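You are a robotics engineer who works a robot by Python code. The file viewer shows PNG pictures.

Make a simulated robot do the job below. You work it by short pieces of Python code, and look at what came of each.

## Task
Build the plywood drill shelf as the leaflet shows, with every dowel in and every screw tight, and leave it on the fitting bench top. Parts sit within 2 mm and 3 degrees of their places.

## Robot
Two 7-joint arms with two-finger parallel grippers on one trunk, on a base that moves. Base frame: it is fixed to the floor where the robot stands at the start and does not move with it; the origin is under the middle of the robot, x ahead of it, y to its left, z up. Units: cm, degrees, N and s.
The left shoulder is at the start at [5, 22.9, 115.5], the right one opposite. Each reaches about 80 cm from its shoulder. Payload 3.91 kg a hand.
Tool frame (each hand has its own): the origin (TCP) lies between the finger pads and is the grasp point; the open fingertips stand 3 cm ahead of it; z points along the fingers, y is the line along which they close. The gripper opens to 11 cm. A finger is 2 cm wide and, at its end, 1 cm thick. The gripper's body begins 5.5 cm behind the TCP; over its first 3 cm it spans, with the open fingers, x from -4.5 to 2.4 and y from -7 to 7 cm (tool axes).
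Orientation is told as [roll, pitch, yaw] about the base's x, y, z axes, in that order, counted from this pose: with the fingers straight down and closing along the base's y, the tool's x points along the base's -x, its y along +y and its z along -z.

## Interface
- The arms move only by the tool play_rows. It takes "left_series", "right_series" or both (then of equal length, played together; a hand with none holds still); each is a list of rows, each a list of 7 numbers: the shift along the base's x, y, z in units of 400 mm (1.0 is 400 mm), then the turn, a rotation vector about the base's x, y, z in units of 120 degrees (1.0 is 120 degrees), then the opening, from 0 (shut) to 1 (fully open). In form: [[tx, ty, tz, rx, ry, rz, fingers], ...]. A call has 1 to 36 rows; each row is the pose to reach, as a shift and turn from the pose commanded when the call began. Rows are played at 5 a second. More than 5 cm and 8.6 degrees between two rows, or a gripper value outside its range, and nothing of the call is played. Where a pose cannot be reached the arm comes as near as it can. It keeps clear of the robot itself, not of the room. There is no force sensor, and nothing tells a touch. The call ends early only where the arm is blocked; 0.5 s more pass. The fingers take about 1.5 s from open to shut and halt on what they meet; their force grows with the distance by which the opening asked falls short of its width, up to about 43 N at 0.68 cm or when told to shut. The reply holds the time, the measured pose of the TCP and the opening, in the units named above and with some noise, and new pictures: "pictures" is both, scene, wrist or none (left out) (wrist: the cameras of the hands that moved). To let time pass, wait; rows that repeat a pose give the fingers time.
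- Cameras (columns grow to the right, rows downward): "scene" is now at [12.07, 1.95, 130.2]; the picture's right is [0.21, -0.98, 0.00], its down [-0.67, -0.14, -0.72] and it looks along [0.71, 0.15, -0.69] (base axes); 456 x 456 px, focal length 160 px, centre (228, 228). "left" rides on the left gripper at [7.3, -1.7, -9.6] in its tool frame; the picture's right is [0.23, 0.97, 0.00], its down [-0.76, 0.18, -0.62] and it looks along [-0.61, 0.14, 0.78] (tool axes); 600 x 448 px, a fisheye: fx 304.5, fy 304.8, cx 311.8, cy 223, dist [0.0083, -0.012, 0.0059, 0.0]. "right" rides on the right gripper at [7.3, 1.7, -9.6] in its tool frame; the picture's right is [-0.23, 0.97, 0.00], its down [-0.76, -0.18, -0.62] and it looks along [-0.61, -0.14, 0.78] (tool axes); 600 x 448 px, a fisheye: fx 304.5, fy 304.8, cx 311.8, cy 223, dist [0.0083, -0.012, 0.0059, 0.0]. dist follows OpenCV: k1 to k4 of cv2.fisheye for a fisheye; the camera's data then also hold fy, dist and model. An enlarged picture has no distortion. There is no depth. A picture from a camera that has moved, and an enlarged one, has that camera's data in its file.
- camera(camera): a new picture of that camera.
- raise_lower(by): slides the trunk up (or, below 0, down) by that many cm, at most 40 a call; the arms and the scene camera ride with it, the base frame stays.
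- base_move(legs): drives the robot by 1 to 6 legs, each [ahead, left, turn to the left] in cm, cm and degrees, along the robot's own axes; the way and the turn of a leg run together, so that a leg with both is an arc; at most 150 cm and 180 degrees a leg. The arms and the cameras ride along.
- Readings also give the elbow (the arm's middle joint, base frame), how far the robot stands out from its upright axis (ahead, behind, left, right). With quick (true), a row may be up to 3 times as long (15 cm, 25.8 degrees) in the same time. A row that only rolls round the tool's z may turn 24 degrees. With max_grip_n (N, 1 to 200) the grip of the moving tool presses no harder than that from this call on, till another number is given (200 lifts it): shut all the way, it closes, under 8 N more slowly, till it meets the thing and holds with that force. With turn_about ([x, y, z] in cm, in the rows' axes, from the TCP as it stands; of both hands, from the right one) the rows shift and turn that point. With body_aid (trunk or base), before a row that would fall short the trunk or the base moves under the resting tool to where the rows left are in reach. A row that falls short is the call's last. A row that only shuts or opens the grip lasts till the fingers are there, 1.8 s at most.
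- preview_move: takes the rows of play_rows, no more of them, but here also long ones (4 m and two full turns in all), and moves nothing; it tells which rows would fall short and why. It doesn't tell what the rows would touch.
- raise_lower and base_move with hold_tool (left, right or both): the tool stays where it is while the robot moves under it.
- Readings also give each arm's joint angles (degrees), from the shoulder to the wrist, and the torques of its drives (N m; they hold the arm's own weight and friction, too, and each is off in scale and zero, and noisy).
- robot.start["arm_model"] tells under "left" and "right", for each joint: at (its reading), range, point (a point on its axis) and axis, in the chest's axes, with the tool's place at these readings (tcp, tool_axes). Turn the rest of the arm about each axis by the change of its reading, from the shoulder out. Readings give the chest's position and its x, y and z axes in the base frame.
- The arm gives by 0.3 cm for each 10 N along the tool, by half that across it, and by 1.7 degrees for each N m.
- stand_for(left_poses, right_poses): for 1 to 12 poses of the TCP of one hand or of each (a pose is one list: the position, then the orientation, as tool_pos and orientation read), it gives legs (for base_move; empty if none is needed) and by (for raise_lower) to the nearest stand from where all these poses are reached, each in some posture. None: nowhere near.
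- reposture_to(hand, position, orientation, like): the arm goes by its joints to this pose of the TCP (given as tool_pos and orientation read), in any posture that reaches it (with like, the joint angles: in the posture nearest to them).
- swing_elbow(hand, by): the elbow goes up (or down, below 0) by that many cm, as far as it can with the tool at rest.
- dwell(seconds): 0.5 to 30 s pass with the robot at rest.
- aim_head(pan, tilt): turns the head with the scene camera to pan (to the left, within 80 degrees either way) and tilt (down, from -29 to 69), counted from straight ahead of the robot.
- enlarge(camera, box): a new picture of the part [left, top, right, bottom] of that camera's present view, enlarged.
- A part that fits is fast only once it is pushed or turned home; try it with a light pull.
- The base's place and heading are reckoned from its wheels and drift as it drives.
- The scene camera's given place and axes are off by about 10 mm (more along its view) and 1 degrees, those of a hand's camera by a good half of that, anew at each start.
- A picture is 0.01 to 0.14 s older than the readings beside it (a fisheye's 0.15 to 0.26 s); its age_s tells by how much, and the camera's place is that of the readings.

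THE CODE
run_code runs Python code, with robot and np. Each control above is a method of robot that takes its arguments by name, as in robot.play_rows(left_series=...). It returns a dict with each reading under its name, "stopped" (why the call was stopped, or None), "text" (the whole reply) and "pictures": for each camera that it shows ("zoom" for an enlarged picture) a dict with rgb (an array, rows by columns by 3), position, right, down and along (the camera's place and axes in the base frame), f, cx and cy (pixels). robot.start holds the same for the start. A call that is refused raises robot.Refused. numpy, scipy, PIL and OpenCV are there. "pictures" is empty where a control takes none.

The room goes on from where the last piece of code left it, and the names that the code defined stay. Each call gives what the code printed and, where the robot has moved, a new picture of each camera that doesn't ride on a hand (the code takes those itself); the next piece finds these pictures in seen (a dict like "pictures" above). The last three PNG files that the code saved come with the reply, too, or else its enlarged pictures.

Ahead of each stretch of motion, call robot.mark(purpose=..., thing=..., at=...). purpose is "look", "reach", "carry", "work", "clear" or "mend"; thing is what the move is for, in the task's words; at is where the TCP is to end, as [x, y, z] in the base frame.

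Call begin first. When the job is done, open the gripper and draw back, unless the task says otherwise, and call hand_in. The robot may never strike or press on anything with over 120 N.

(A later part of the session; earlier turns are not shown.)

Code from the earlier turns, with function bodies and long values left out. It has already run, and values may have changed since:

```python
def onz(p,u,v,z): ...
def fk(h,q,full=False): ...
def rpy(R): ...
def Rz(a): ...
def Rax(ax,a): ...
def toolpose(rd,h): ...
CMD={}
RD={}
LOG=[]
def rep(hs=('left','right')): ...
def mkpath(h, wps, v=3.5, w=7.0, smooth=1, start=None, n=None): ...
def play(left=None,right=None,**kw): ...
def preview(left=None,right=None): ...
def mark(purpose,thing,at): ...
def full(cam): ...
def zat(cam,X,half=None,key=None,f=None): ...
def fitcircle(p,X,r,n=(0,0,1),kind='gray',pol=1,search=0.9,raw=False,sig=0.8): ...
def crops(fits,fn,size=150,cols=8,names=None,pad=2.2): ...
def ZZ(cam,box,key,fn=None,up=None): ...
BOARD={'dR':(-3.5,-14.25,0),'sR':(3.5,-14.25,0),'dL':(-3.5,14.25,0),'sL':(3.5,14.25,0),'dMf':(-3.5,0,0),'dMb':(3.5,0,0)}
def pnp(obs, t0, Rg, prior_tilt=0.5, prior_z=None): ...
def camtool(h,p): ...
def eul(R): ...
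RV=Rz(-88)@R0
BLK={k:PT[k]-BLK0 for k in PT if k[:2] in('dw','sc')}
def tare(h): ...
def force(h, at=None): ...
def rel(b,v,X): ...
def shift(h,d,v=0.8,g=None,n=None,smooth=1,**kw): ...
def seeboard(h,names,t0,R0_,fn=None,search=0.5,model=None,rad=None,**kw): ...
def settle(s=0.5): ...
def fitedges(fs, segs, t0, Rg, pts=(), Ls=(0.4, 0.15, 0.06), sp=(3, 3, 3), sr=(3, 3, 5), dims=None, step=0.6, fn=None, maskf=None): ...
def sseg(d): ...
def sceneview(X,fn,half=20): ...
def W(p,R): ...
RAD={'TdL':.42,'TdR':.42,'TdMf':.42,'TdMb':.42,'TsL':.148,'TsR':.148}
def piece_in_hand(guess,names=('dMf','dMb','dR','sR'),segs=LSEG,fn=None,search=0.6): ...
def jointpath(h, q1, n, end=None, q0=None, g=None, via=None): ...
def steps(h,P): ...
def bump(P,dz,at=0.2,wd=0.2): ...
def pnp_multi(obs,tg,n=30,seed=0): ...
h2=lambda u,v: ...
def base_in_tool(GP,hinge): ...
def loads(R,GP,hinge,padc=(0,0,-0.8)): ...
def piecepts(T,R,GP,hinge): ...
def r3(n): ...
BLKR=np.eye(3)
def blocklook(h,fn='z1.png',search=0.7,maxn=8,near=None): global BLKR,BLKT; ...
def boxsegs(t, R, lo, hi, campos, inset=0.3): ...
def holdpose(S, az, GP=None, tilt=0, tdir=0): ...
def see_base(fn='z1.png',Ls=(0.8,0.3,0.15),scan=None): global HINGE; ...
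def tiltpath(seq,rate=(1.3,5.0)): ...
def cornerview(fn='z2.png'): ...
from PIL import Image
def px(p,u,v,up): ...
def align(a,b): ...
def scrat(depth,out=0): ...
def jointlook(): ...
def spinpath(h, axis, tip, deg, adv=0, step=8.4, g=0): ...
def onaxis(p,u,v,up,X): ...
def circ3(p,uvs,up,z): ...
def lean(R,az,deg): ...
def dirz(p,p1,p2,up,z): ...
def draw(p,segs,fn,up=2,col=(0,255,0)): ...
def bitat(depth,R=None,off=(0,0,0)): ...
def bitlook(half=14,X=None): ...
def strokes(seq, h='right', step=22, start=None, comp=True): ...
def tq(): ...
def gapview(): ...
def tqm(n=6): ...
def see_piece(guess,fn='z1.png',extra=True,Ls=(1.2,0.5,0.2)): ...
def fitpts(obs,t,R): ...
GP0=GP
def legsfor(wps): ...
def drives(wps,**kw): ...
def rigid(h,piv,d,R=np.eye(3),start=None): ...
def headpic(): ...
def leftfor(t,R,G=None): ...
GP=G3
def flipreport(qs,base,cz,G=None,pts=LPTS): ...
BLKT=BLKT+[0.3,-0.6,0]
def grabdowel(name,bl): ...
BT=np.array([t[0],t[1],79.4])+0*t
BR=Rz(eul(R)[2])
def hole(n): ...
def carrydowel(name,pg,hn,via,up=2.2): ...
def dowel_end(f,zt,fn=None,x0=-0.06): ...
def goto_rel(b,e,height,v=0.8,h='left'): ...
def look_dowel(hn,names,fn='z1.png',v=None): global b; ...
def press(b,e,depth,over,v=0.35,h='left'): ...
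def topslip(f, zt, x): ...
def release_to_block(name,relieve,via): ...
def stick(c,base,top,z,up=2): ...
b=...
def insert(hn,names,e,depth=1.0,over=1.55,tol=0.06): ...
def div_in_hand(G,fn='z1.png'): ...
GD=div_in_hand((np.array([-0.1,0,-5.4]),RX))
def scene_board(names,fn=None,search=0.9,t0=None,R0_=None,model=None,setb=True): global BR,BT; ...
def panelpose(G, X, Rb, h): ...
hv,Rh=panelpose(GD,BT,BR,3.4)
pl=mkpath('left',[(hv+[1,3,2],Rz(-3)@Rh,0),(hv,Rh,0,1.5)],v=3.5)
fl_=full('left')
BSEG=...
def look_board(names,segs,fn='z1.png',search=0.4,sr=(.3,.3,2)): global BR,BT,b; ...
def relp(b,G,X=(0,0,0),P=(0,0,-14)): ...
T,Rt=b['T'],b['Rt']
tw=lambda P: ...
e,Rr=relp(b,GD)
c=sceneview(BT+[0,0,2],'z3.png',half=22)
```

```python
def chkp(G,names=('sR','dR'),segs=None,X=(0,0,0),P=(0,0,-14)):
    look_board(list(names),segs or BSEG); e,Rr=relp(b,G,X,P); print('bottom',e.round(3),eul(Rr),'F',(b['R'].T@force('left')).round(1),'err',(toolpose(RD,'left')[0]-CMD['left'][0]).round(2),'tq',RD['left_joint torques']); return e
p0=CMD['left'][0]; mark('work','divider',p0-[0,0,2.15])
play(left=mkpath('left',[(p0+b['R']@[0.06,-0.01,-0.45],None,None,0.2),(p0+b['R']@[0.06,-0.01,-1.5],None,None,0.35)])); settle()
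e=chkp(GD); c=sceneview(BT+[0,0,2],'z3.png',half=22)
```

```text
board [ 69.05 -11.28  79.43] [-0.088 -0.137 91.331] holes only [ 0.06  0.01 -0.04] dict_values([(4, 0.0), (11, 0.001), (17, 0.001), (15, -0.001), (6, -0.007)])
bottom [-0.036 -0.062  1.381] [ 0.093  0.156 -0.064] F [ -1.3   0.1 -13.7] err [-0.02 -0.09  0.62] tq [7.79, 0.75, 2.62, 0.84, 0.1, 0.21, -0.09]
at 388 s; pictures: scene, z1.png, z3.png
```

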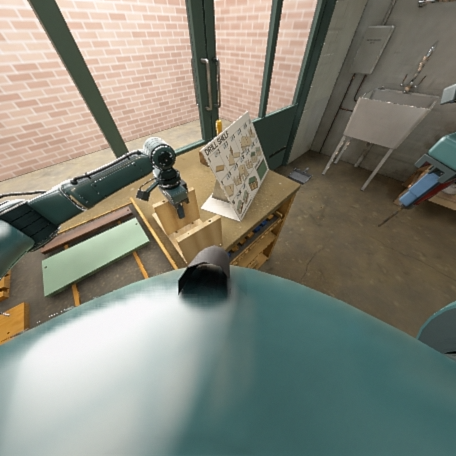

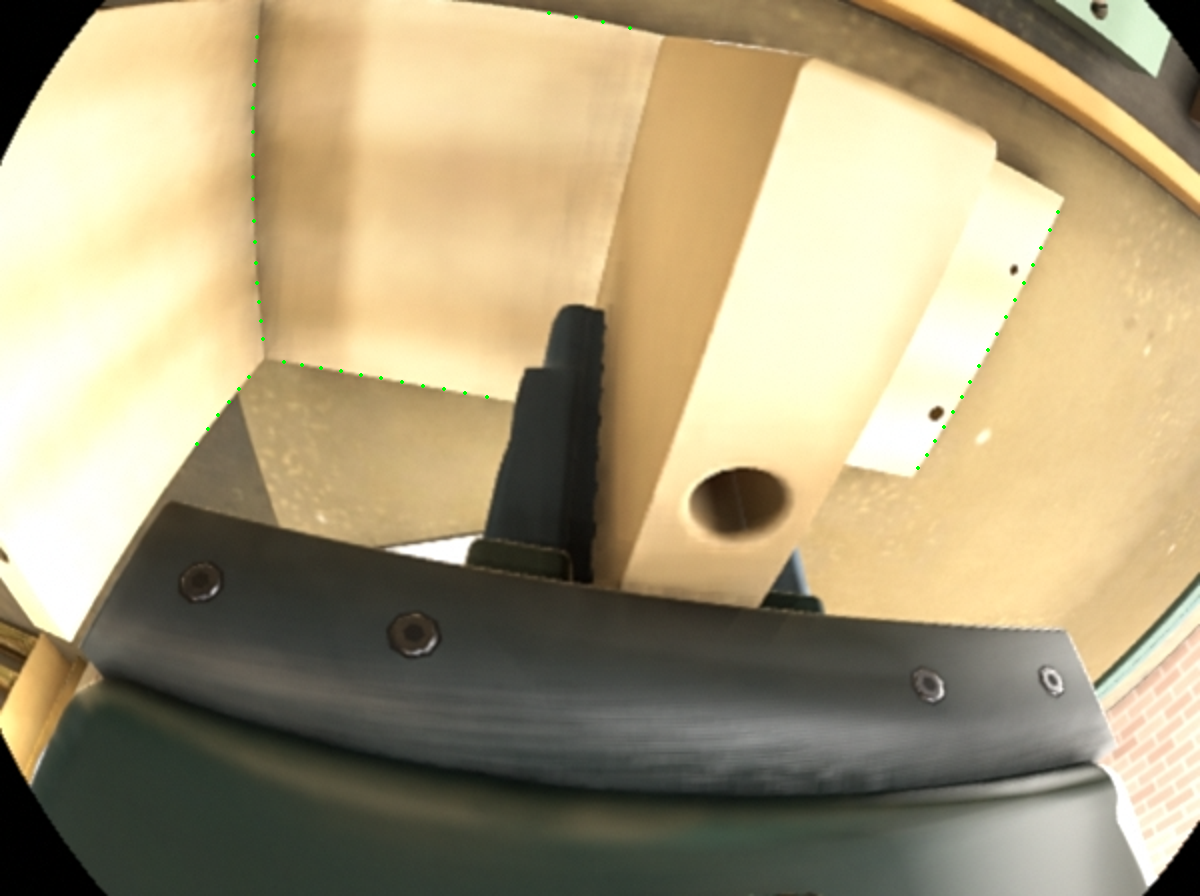

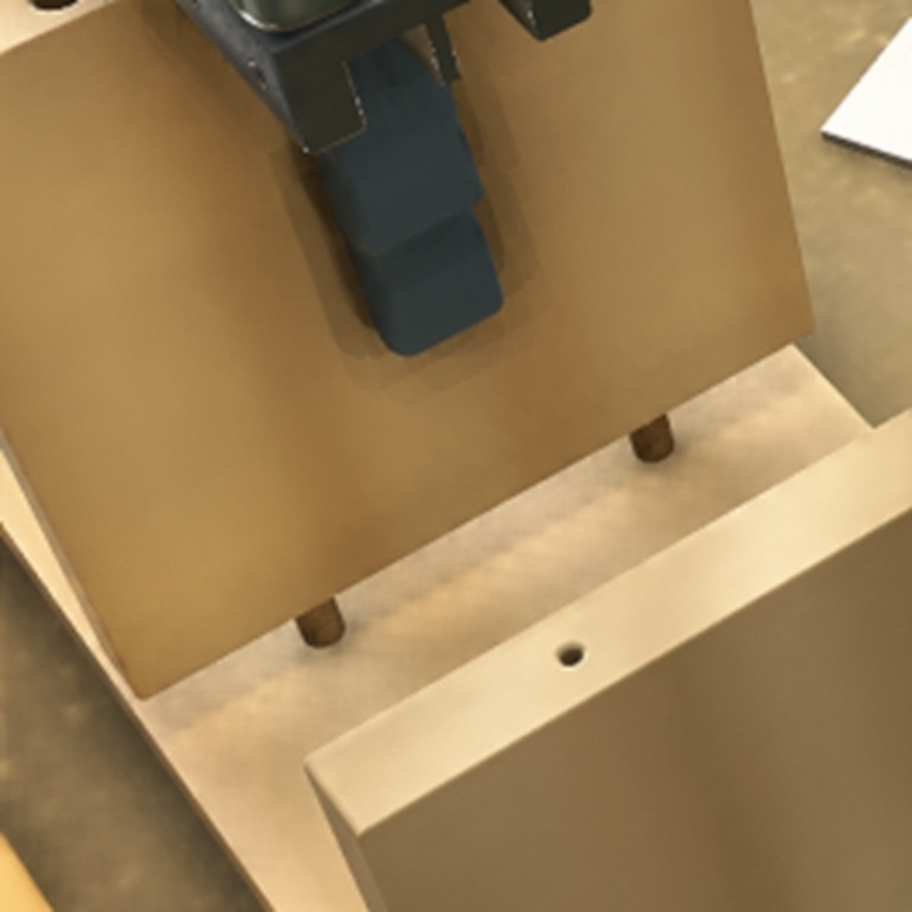

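```python
shift('left',[0,0,-3.2],v=0.5); settle(); e=chkp(GD); c=sceneview(BT+[0,0,2],'z3.png',half=22)
```

```text
board [ 69.04 -11.41  79.41] [-0.095 -0.177 91.357] holes only [ 0.05  0.01 -0.04] dict_values([(3, -0.0), (11, 0.001), (16, -0.001), (15, -0.001), (6, -0.005)])
bottom [-0.05  -0.067  0.492] [ 0.171  0.197 -0.097] F [-10.6  -3.5 -53.6] err [-0.03 -0.19  3.11] tq [-7.96, 0.4, -7.65, -3.28, -0.67, 2.05, -0.17]
at 390 s; pictures: scene, z1.png, z3.png
```

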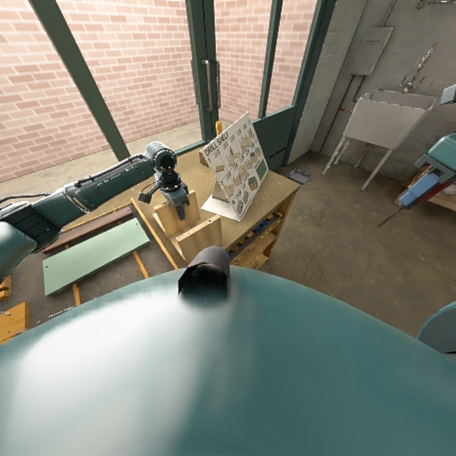

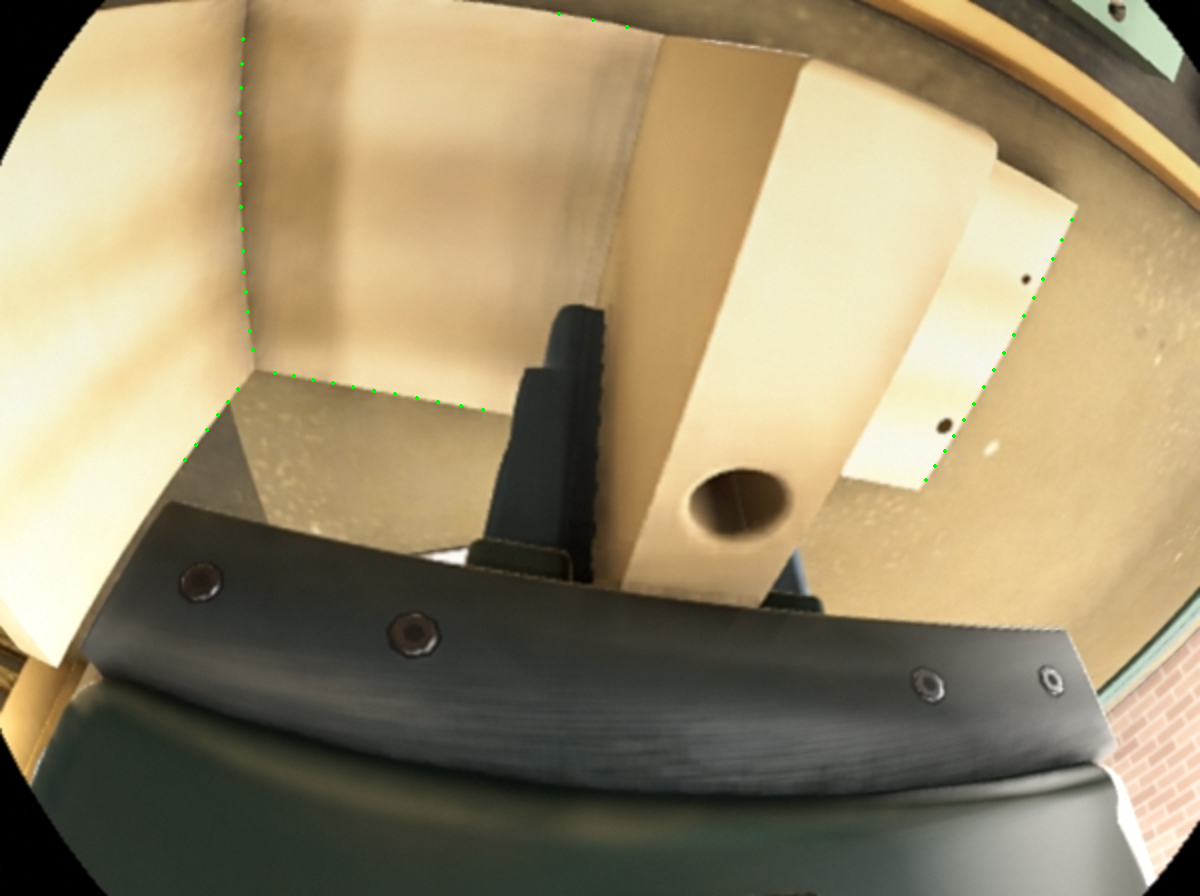

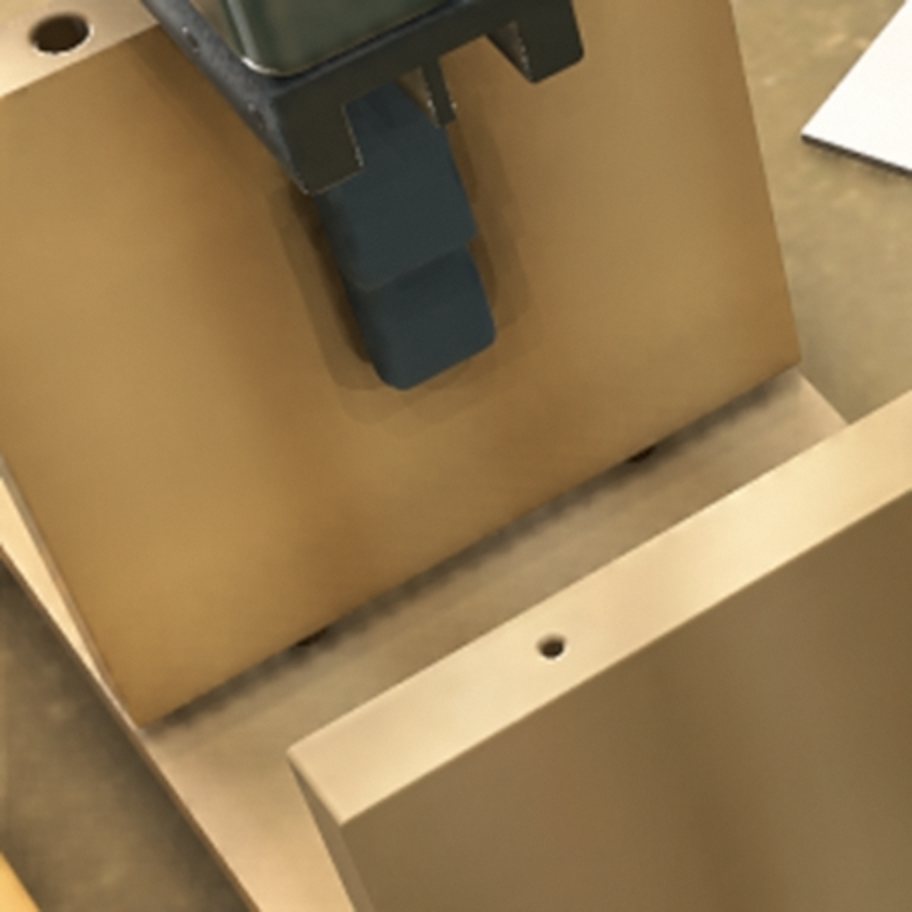

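```python
rows=[];Y=[];seen_t=set()
for L in LOG:
    if 'left_joint torques' not in L or 'left_joint angles' not in L or L['time'] in seen_t: continue
    t_=L['time']; seen_t.add(t_)
    free=t_<14 or 31<t_<51 or 61<t_<68 or 97<t_<99 or 332<t_<343.5 or 353<t_<363 or 372<t_<373
    load=162<t_<166 or 178<t_<202 or 291<t_<299 or 311<t_<325
    if not(free or load): continue
    q=np.array(L['left_joint angles']); T,R,pts,axs=fk('left',q,True); G_=GP0 if t_<280 else GP
    com=T+R@(G_[0]+G_[1]@((630*np.array([0,0,-.75])+294*np.array([0,14.25,7]))/924))
    tq_=lambda i,X: np.dot(np.cross(X-pts[i],[0,0,1.]),axs[i])/100
    rows.append([[tq_(i,pts[3])*(i<3),tq_(i,pts[5]),tq_(i,T),tq_(i,com)*load,1] for i in range(6)]); Y.append(L['left_joint torques'][:6])
rows=np.array(rows);Y=np.array(Y); print(rows.shape)
for i in range(6):
    A_=rows[:,i]; k=np.abs(A_).max(0)>1e-3; x,res,_,_=np.linalg.lstsq(A_[:,k],Y[:,i],rcond=None); print('J%d'%(i+1),x.round(2),'rms %.2f'%np.std(A_[:,k]@x-Y[:,i]))
```

```text
(65, 6, 5)
J1 [21.79  9.6   6.11  5.45  0.18] rms 0.28
J2 [15.7  11.64 10.95  3.7   0.66] rms 0.33
J3 [ 8.87 15.86  3.12  6.4   0.15] rms 0.15
J4 [22.55 -2.78  7.63 -0.08] rms 0.16
J5 [ 5.07  6.62 -0.02] rms 0.04
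J6 [ 4.62  6.45 -0.05] rms 0.05
at 390 s; pictures: none, as the robot has not moved
```

```python
shift('left',[0,0,-2.0]+b['R']@np.array([0.1,0,0]),v=0.4); settle(); e=chkp(GD); c=sceneview(BT+[0,0,2],'z3.png',half=22); rep(('left',))
```

```text
STOPPED stopped in row 3 (left hand): the arm was blocked; the commanded pose is now the measured one
time: 391.1
left_tool_pos: [69.5, -11.61, 88.33]
left_orientation: [0.1, 0.1, -88.6]
left_width: 1.49
left_joint angles: [64.4, 32.0, -66.8, 88.9, 68.0, -97.9, -0.8]
left_joint torques: [11.1, -0.31, 5.18, 2.65, 0.63, 0.01, -0.07]
left_elbow: [66.54, 18.31, 104.05]
right_tool_pos: [24.69, -44.04, 109.62]
right_orientation: [10.4, 5.6, 158.7]
right_width: 2.67
right_joint angles: [135.2, 81.7, -110.1, 125.7, -82.4, 106.2, 26.9]
right_joint torques: [5.85, -4.64, 7.58, -0.35, -0.25, -0.05, 0.03]
right_elbow: [-4.19, -42.4, 119.25]
left joints allow a turn about the tool's z of: [170.0, -180.0]
trunk travel left (down, up): [-37.3, 13.0]
robot x, y, heading: [19.52, 6.26, -37.1]
stands out: [56.0, 29.5, 45.0, 59.8]
chest position: [19.85, 6.07, 115.15]
chest axes: [[0.7978, -0.603, 0.0007], [0.603, 0.7978, 0.0001], [-0.0006, 0.0003, 1.0]]
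head pan, tilt: [0.0, 52.0]
stopped in row 3 (left hand): the arm was blocked; the commanded pose is now the measured one
board [ 69.48 -11.55  79.44] [-0.154 -0.111 91.228] holes only [ 0.05 -0.01 -0.02] dict_values([(3, -0.001), (11, 0.002), (17, 0.0), (15, -0.002), (6, -0.004)])
bottom [-0.048 -0.063  0.314] [ 0.227  0.123 -0.106] F [ 0.   2.  -5.2] err [0.01 0.   0.  ] tq [10.9, -0.05, 4.73, 2.23, 0.34, -0.13, -0.04]
t 391.6 stopped None base [19.51, 6.28, -37.1] chest z 115.21
left [ 69.51 -11.61  88.33] [0.1, 0.1, -88.6] w 1.49 err [0.01 0.   0.  ] [0. 0. 0.] 
    q [64.3, 32.0, -66.9, 88.8, 68.0, -97.8, -0.8] elbow [66.66, 18.04, 104.02]
at 392 s; pictures: scene, z1.png, z3.png
```

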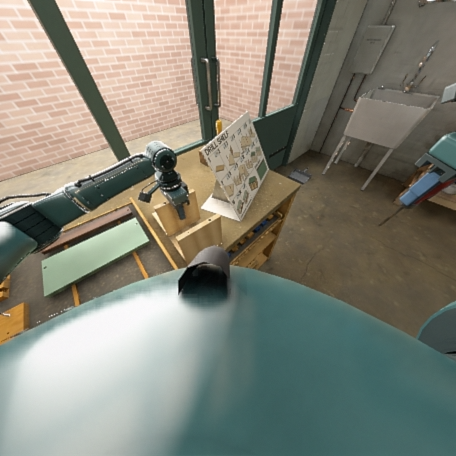

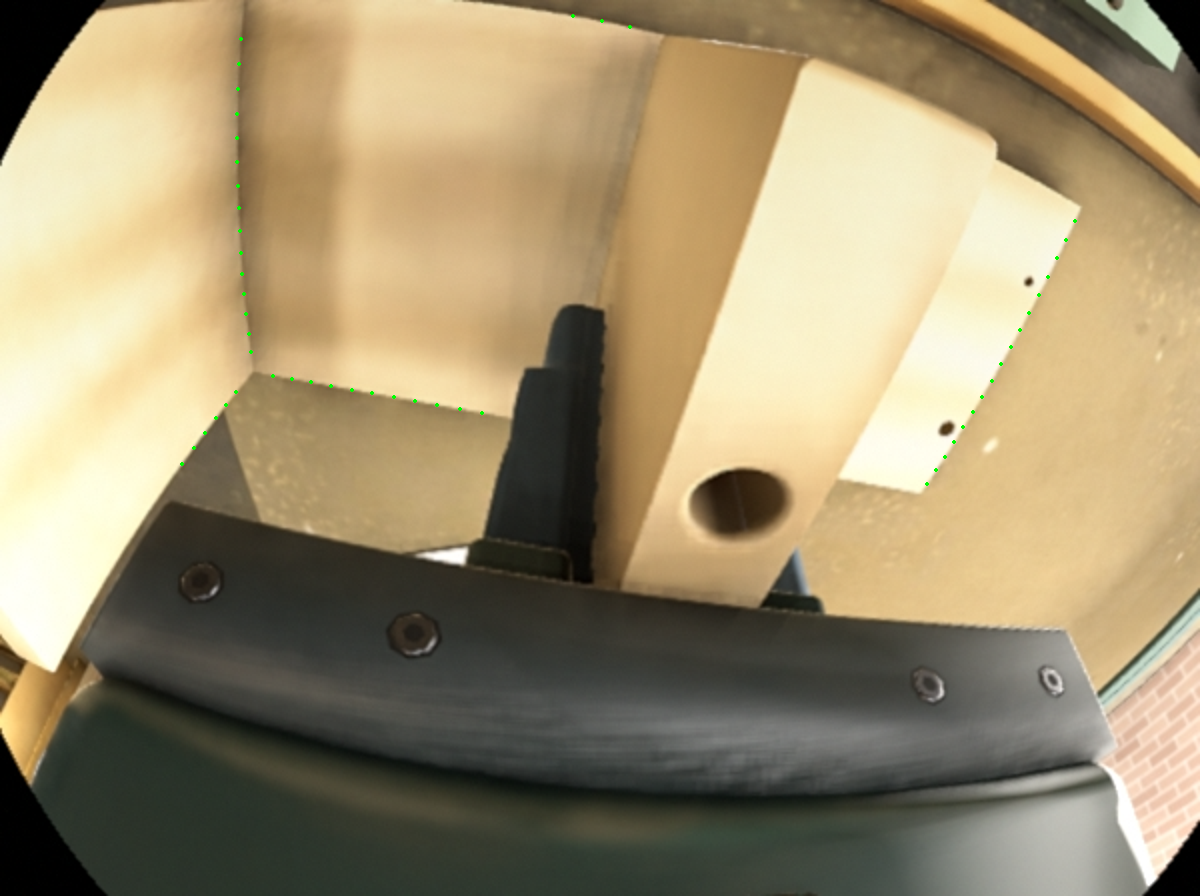

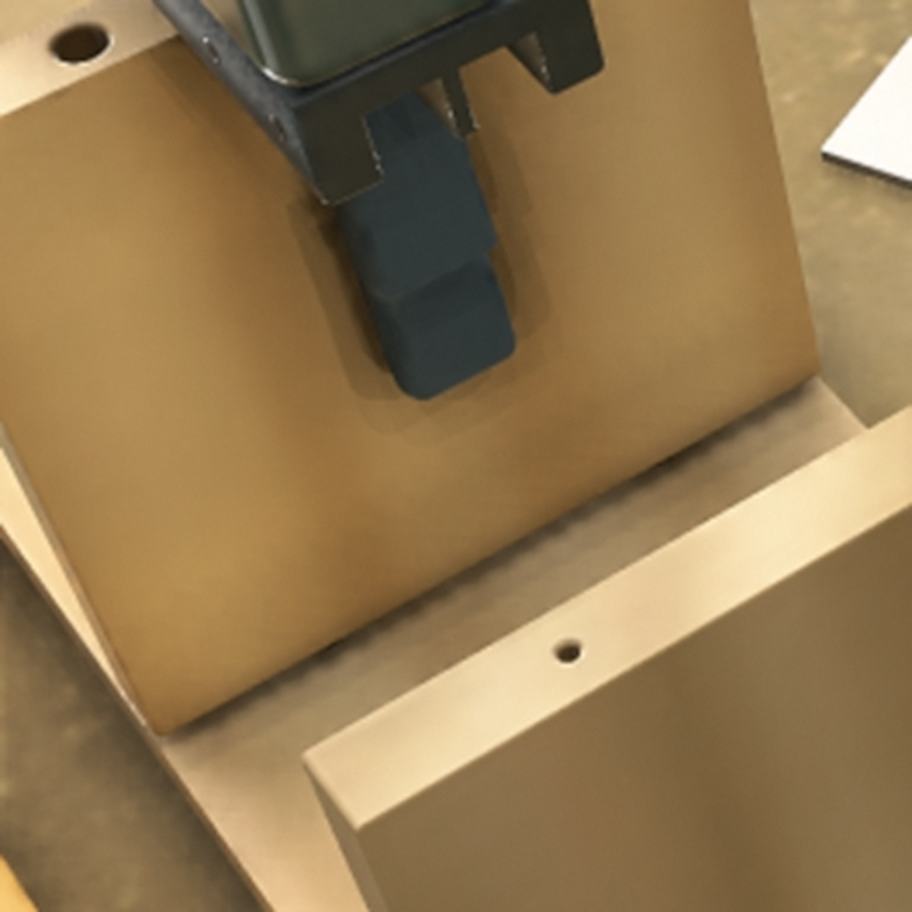

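```python
def rock(h,axis,piv,over,amp,cycles=1,step=1.0,down=(0,0,-1),end_over=None,start=None):
    p0,Rc,g=start or CMD[h]; down=np.array(down,float); out=mkpath(h,[(p0+down*over,Rc,g)],v=0.7,smooth=0,start=[p0,Rc,g]); seq=[]
    for c_ in range(cycles): seq+=[amp,-amp]
    a0=0
    for a1 in seq+[0]:
        n=int(np.ceil(abs(a1-a0)/step))
        for k in range(1,n+1):
            Rr=Rax(axis,a0+(a1-a0)*k/n); out.append([piv+Rr@(p0-piv)+down*over,Rr@Rc,g])
        a0=a1
    return out
PR0=list(CMD['left'])
pl=rock('left',b['R'][:,1],CMD['left'][0]-[0,0,4],2.7,3.0,cycles=1,step=1.0)
play(left=pl); settle(); e=chkp(GD); c=sceneview(BT+[0,0,2],'z3.png',half=22); rep(('left',))
```

```text
board [ 69.48 -11.55  79.38] [-0.068 -0.139 91.253] holes only [ 0.05  0.01 -0.04] dict_values([(3, 0.002), (11, 0.001), (16, 0.0), (15, -0.002), (6, -0.005)])
bottom [-0.064 -0.066  0.209] [ 0.105  0.069 -0.084] F [-12.   -1.8 -51.9] err [-0.07 -0.04  2.65] tq [-7.08, -1.46, -7.36, -3.0, -0.34, 2.25, -0.11]
t 395.6 stopped None base [19.51, 6.28, -37.1] chest z 115.25
left [ 69.43 -11.65  88.28] [0.2, 0.1, -88.6] w 1.49 err [-0.07 -0.04  2.65] [ 0.  -0.1 -0. ] 
    q [63.9, 31.4, -66.6, 87.6, 67.5, -97.8, -1.5] elbow [66.66, 17.67, 103.95]
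at 396 s; pictures: scene, z1.png, z3.png
```

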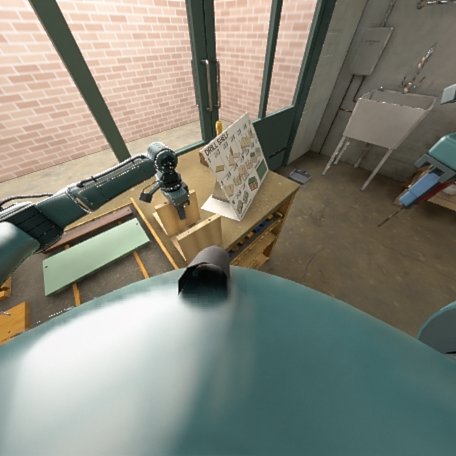

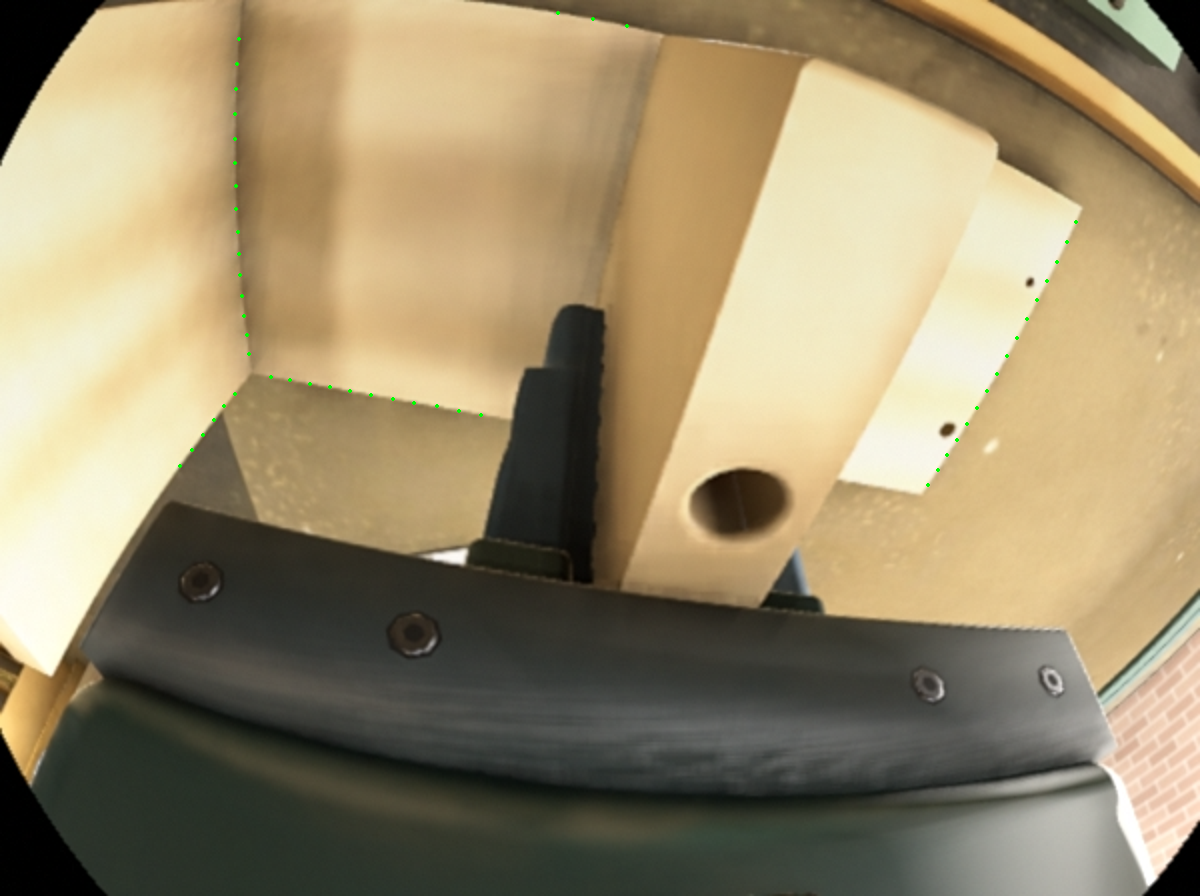

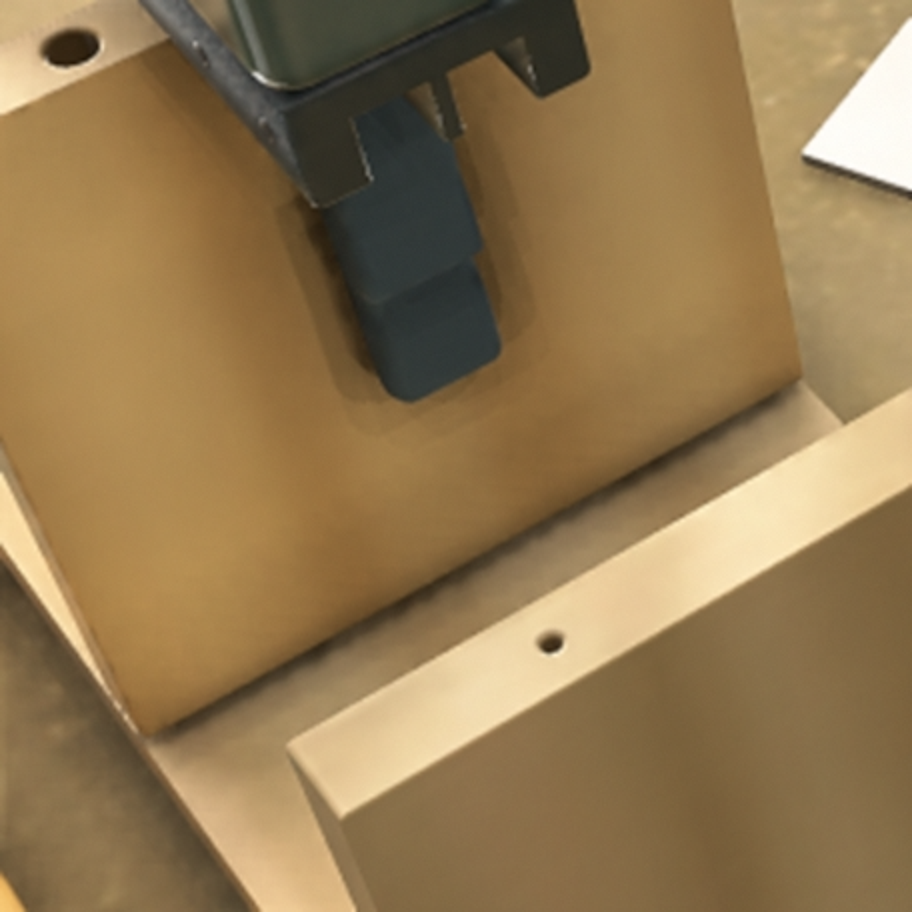

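```python
pl=rock('left',b['R'][:,1],CMD['left'][0]+[0,0,2.65-4],0.5,3.6,cycles=2,step=1.2)
play(left=pl); settle(); e=chkp(GD); c=sceneview(BT+[0,0,2],'z3.png',half=22); rep(('left',))
```

```text
STOPPED stopped in row 3 (left hand): the arm was blocked; the commanded pose is now the measured one
time: 396.4
left_tool_pos: [69.86, -11.84, 88.34]
left_orientation: [-0.1, 0.0, -88.8]
left_width: 1.49
left_joint angles: [64.1, 31.5, -66.2, 87.7, 67.5, -97.8, -1.8]
left_joint torques: [11.42, -0.15, 4.86, 2.65, 0.63, -0.39, -0.06]
left_elbow: [66.62, 17.69, 103.96]
right_tool_pos: [24.58, -44.02, 109.54]
right_orientation: [10.4, 5.7, 158.7]
right_width: 2.67
right_joint angles: [135.2, 81.7, -110.1, 125.7, -82.4, 106.3, 26.9]
right_joint torques: [5.99, -4.71, 7.82, -0.37, -0.26, -0.07, -0.01]
right_elbow: [-4.29, -42.39, 118.92]
left joints allow a turn about the tool's z of: [170.0, -180.0]
trunk travel left (down, up): [-37.3, 13.0]
robot x, y, heading: [19.52, 6.26, -37.1]
stands out: [56.4, 29.5, 44.7, 59.8]
chest position: [19.84, 5.92, 115.09]
chest axes: [[0.7978, -0.603, 0.0005], [0.603, 0.7978, 0.0003], [-0.0006, 0.0, 1.0]]
head pan, tilt: [0.0, 52.0]
stopped in row 3 (left hand): the arm was blocked; the commanded pose is now the measured one
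board [ 69.73 -11.94  79.41] [-0.131 -0.083 91.052] holes only [ 0.05  0.   -0.03] dict_values([(3, 0.003), (11, 0.001), (17, -0.0), (15, -0.002), (6, -0.005)])
bottom [-0.061 -0.058  0.19 ] [ 0.274  0.28  -0.064] F [ 3.   1.2 -4.6] err [0.01 0.   0.  ] tq [10.96, 1.44, 4.59, 1.57, 0.26, -0.67, -0.07]
t 396.9 stopped None base [19.51, 6.28, -37.1] chest z 115.36
left [ 69.87 -11.84  88.34] [-0.1, 0.0, -88.8] w 1.49 err [0.01 0.   0.  ] [0. 0. 0.] 
    q [64.0, 31.5, -66.3, 87.7, 67.5, -97.7, -1.8] elbow [66.4, 17.97, 103.79]
at 397 s; pictures: scene, z1.png, z3.png
```

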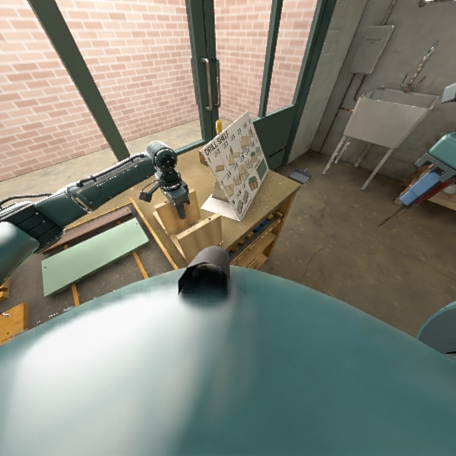

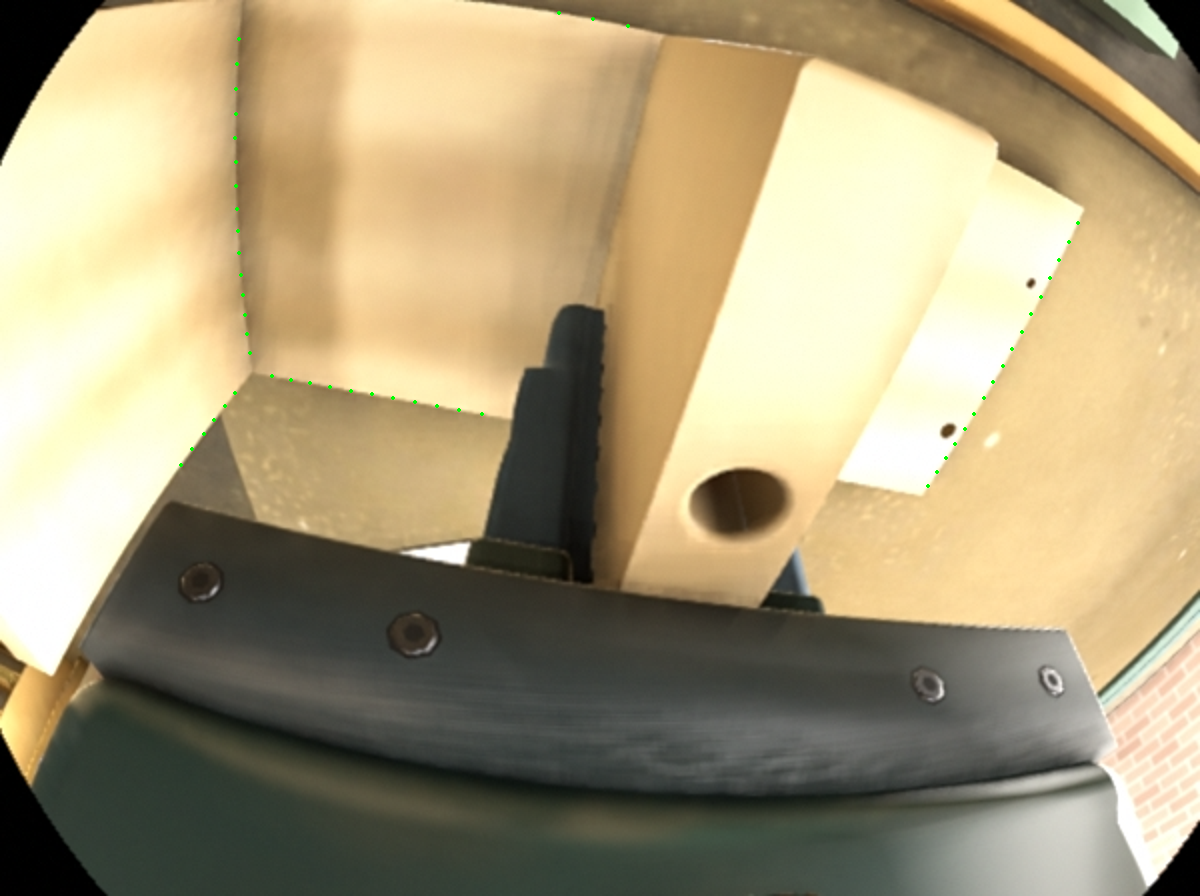

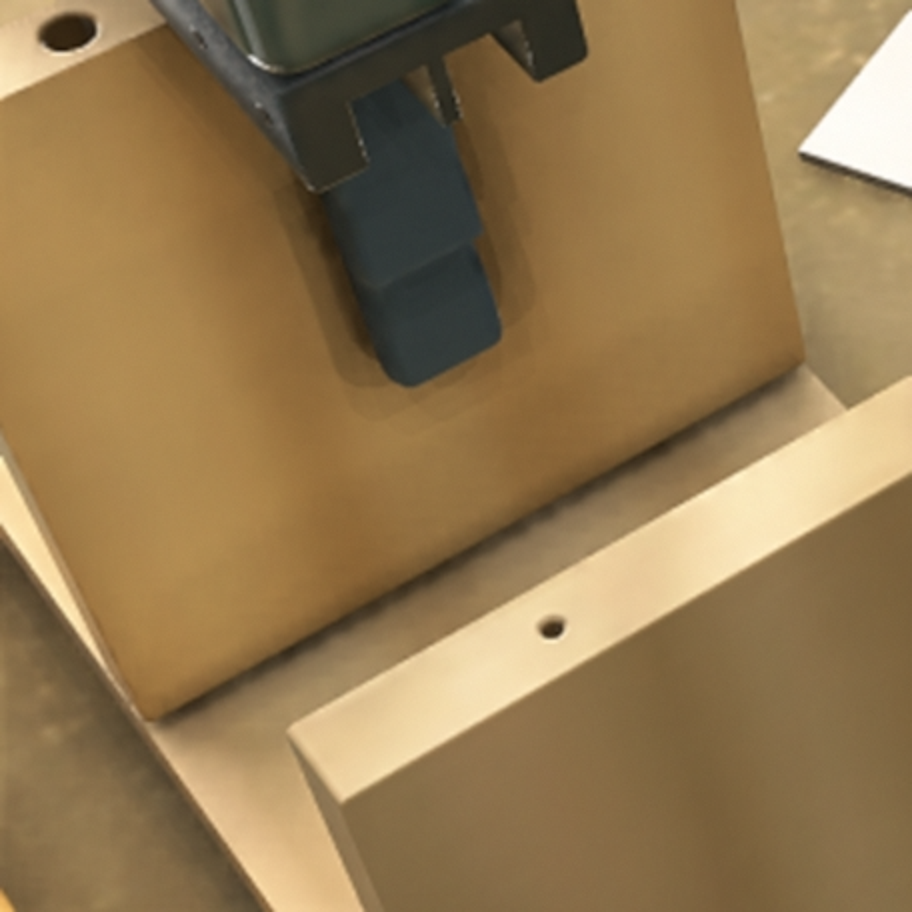

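```python
pl=rock('left',b['R'][:,1],CMD['left'][0]-[0,0,5],2.7,3.4,cycles=2,step=1.2)
play(left=pl); settle(); e=chkp(GD); c=sceneview(BT+[0,0,2],'z3.png',half=22); rep(('left',))
```

```text
board [ 69.69 -11.87  79.38] [-0.17  -0.201 91.051] holes only [ 0.06  0.02 -0.03] dict_values([(3, -0.001), (11, 0.001), (17, 0.001), (15, -0.001), (6, -0.002)])
bottom [-0.067 -0.069 -0.03 ] [ 0.203  0.043 -0.086] F [ -7.5  -4.4 -49.4] err [-0.09 -0.02  2.44] tq [-6.52, 1.25, -6.74, -3.84, -0.83, 1.4, -0.15]
t 403.3 stopped None base [19.51, 6.28, -37.1] chest z 115.23
left [ 69.77 -11.86  88.08] [0.0, 0.2, -89.0] w 1.49 err [-0.09 -0.02  2.44] [ 0.2 -0.1 -0.2] 
    q [63.5, 30.7, -65.9, 86.2, 66.8, -97.8, -2.7] elbow [66.09, 17.66, 103.73]
at 403 s; pictures: scene, z1.png, z3.png
```

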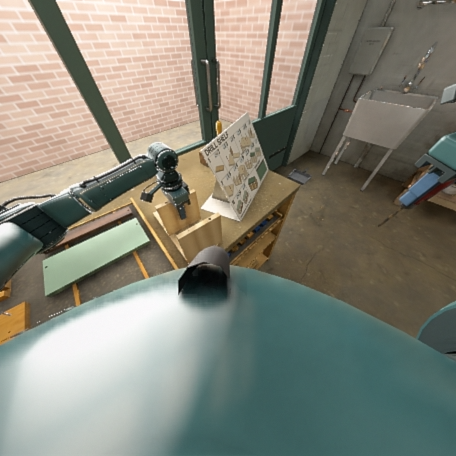

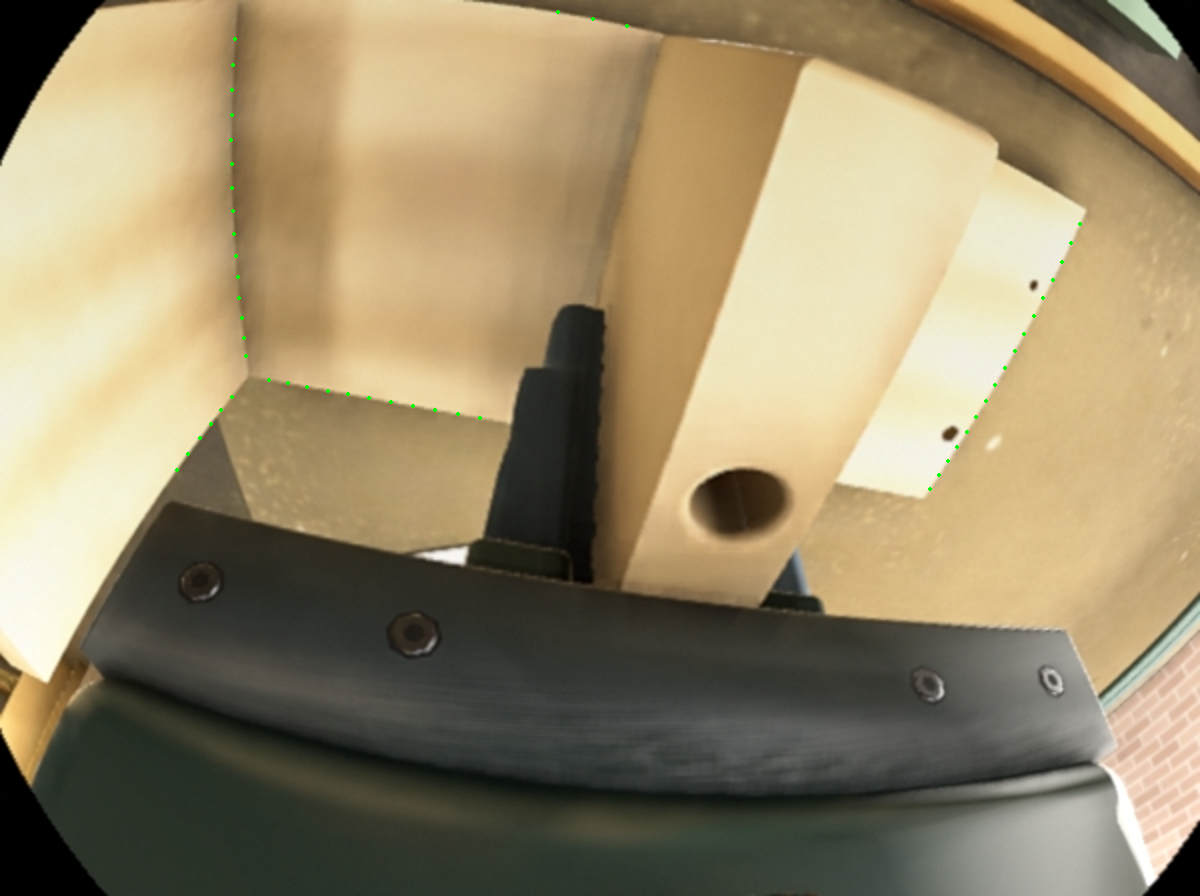

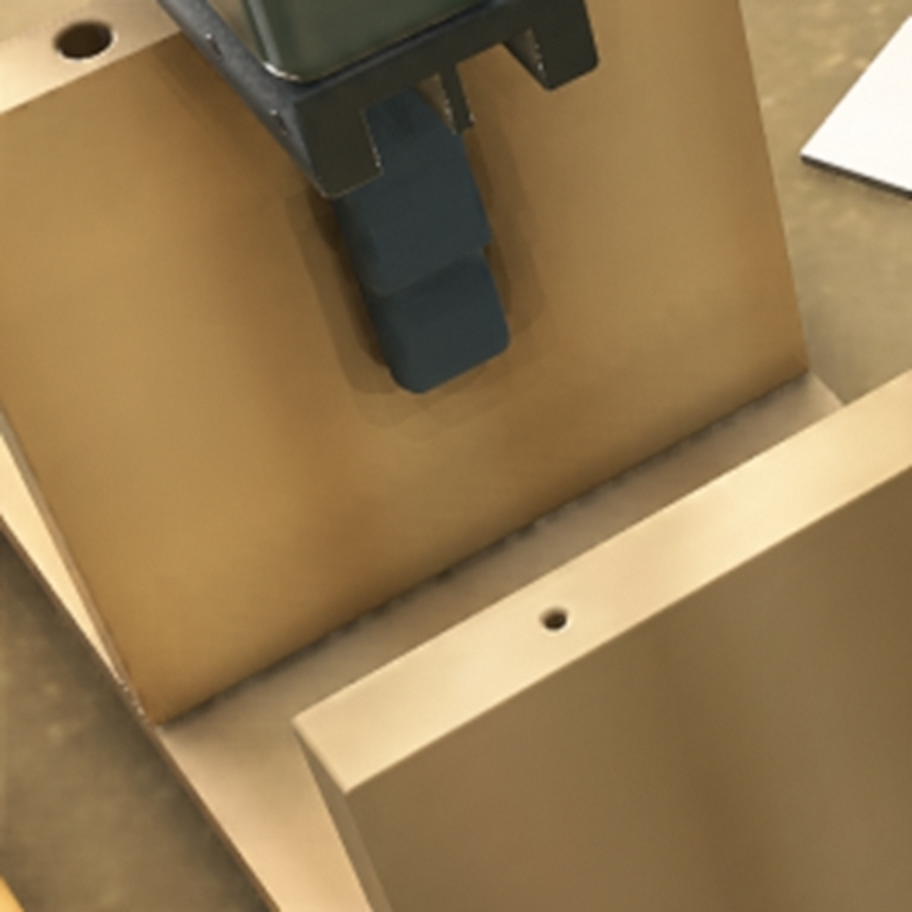

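```python
p0=CMD['left'][0]+[0,0,2.45]; X=BLKT+BLKR@BLK['dw6']; hv=X+[0,0,7.5]
pl=mkpath('left',[(p0,None,0,0.9),(None,None,0.2),(None,None,0.28),(p0+[0,0,9.8],None,0.28,3),(p0+[0,10,10],RV,0.25),(hv+[2,-12,2],RV,0.22),(hv,RV,0.22,2.5)],v=4.5,smooth=1)
tx=preview(left=pl); print(len(pl),tx)
if 'every row' in tx:
    mark('reach','dowel',X+[0,0,1.8]); play(left=pl); settle(); rep(('left',))
    bl=blocklook('left',search=0.7); bl=blocklook('left',search=0.2); print((bl['Rt'].T@(bl['pos']['dw6']-bl['T'])).round(2))
    s=ZZ('scene',[140,175,240,275],'s2','z2.png',2.2)
```

```text
25 every row is in reach
t 409.2 stopped None base [19.51, 6.28, -37.1] chest z 115.31
left [58.71 48.36 89.07] [-0.2, 0.0, -88.1] w 2.45 err [-0.06  0.23 -0.47] [-0.01  0.2  -0.1 ] 
    q [64.2, 140.9, -102.1, 117.7, 96.0, -56.0, -78.2] elbow [33.95, 50.71, 124.74]
block [54.104 38.302 82.083] [-0.018  0.042 -0.968] res 0.062 ['dw7', 'sc2', 'dw6', 'dw2', 'sc1', 'dw1', 'sc5']
block [54.114 38.284 82.062] [-0.001  0.036 -0.905] res 0.058 ['dw7', 'dw3', 'sc2', 'dw6', 'dw2', 'sc1', 'dw1', 'sc5']
[-0.44  0.21  7.05]
at 409 s; pictures: scene, z1.png, z2.png
```

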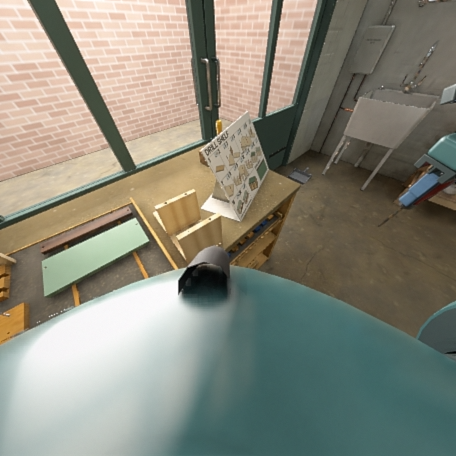

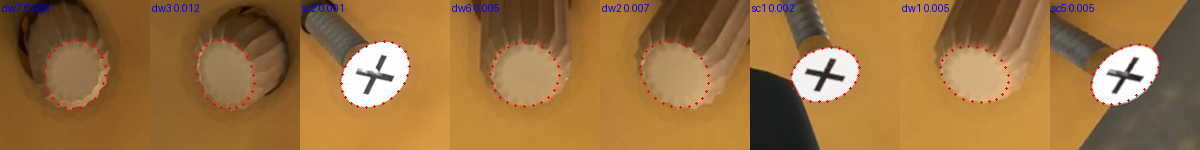

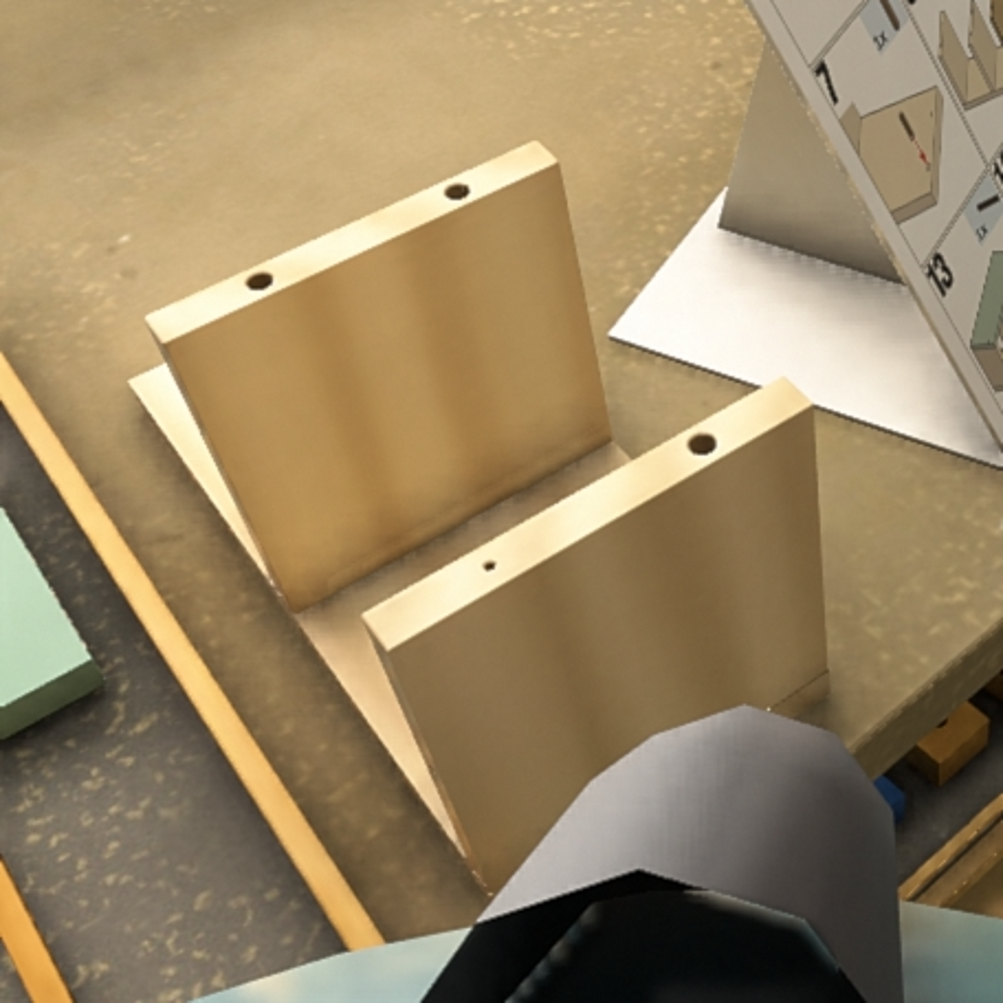

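```python
pg,zt,ft=grabdowel('dw6',bl)
ok=carrydowel('dw6',pg,'dR',lambda hv:[np.array([74,22,92.]),hv+[-0.5,9,3.5]])
rep(('left',))
if ok:
    fl_=full('left'); Image.fromarray(fl_['rgb']).resize((1200,896),Image.LANCZOS).save('z2.png')
    ESEG={'left':[((-1.5,-15,0),(6.8,-15,0)),((-7,-11.5,0),(-7,-2,0)),((-6.5,-0.75,0),(5,-0.75,0)),((7,-14.5,0),(7,-8,0))]}
    look_board(['dR','sR'],ESEG,'z3.png',search=0.7,sr=(.15,.15,2))
    DWL=dowel_end(b['f'],zt,'z1.png'); e=rel(b,DWL,BOARD['dR']); print(e)
```

```text
top before closing [0.06 0.09 1.8 ] r 0.247 res 0.005 z moved 5.13 z top 1.92
27 every row is in reach
t 417.9 stopped None base [19.51, 6.28, -37.1] chest z 115.53
left [ 83.89 -14.79  86.07] [-0.2, 0.0, -88.1] w 0.62 err [-0.11  0.32 -0.31] [-0.01  0.2  -0.1 ] 
    q [75.8, 14.8, -74.7, 33.2, 73.0, -84.9, -33.7] elbow [65.23, 8.24, 108.83]
board [ 69.76 -11.82  79.52] [ 0.11  -0.339 90.989] holes only [ 0.02 -0.06 -0.16] dict_values([(8, 0.004), (11, -0.004), (12, 0.002)])
dowel end [-0.029  0.037] res 0.006 19
[0.114 0.168 1.68 ]
at 418 s; pictures: scene, z2.png, z3.png, z1.png
```

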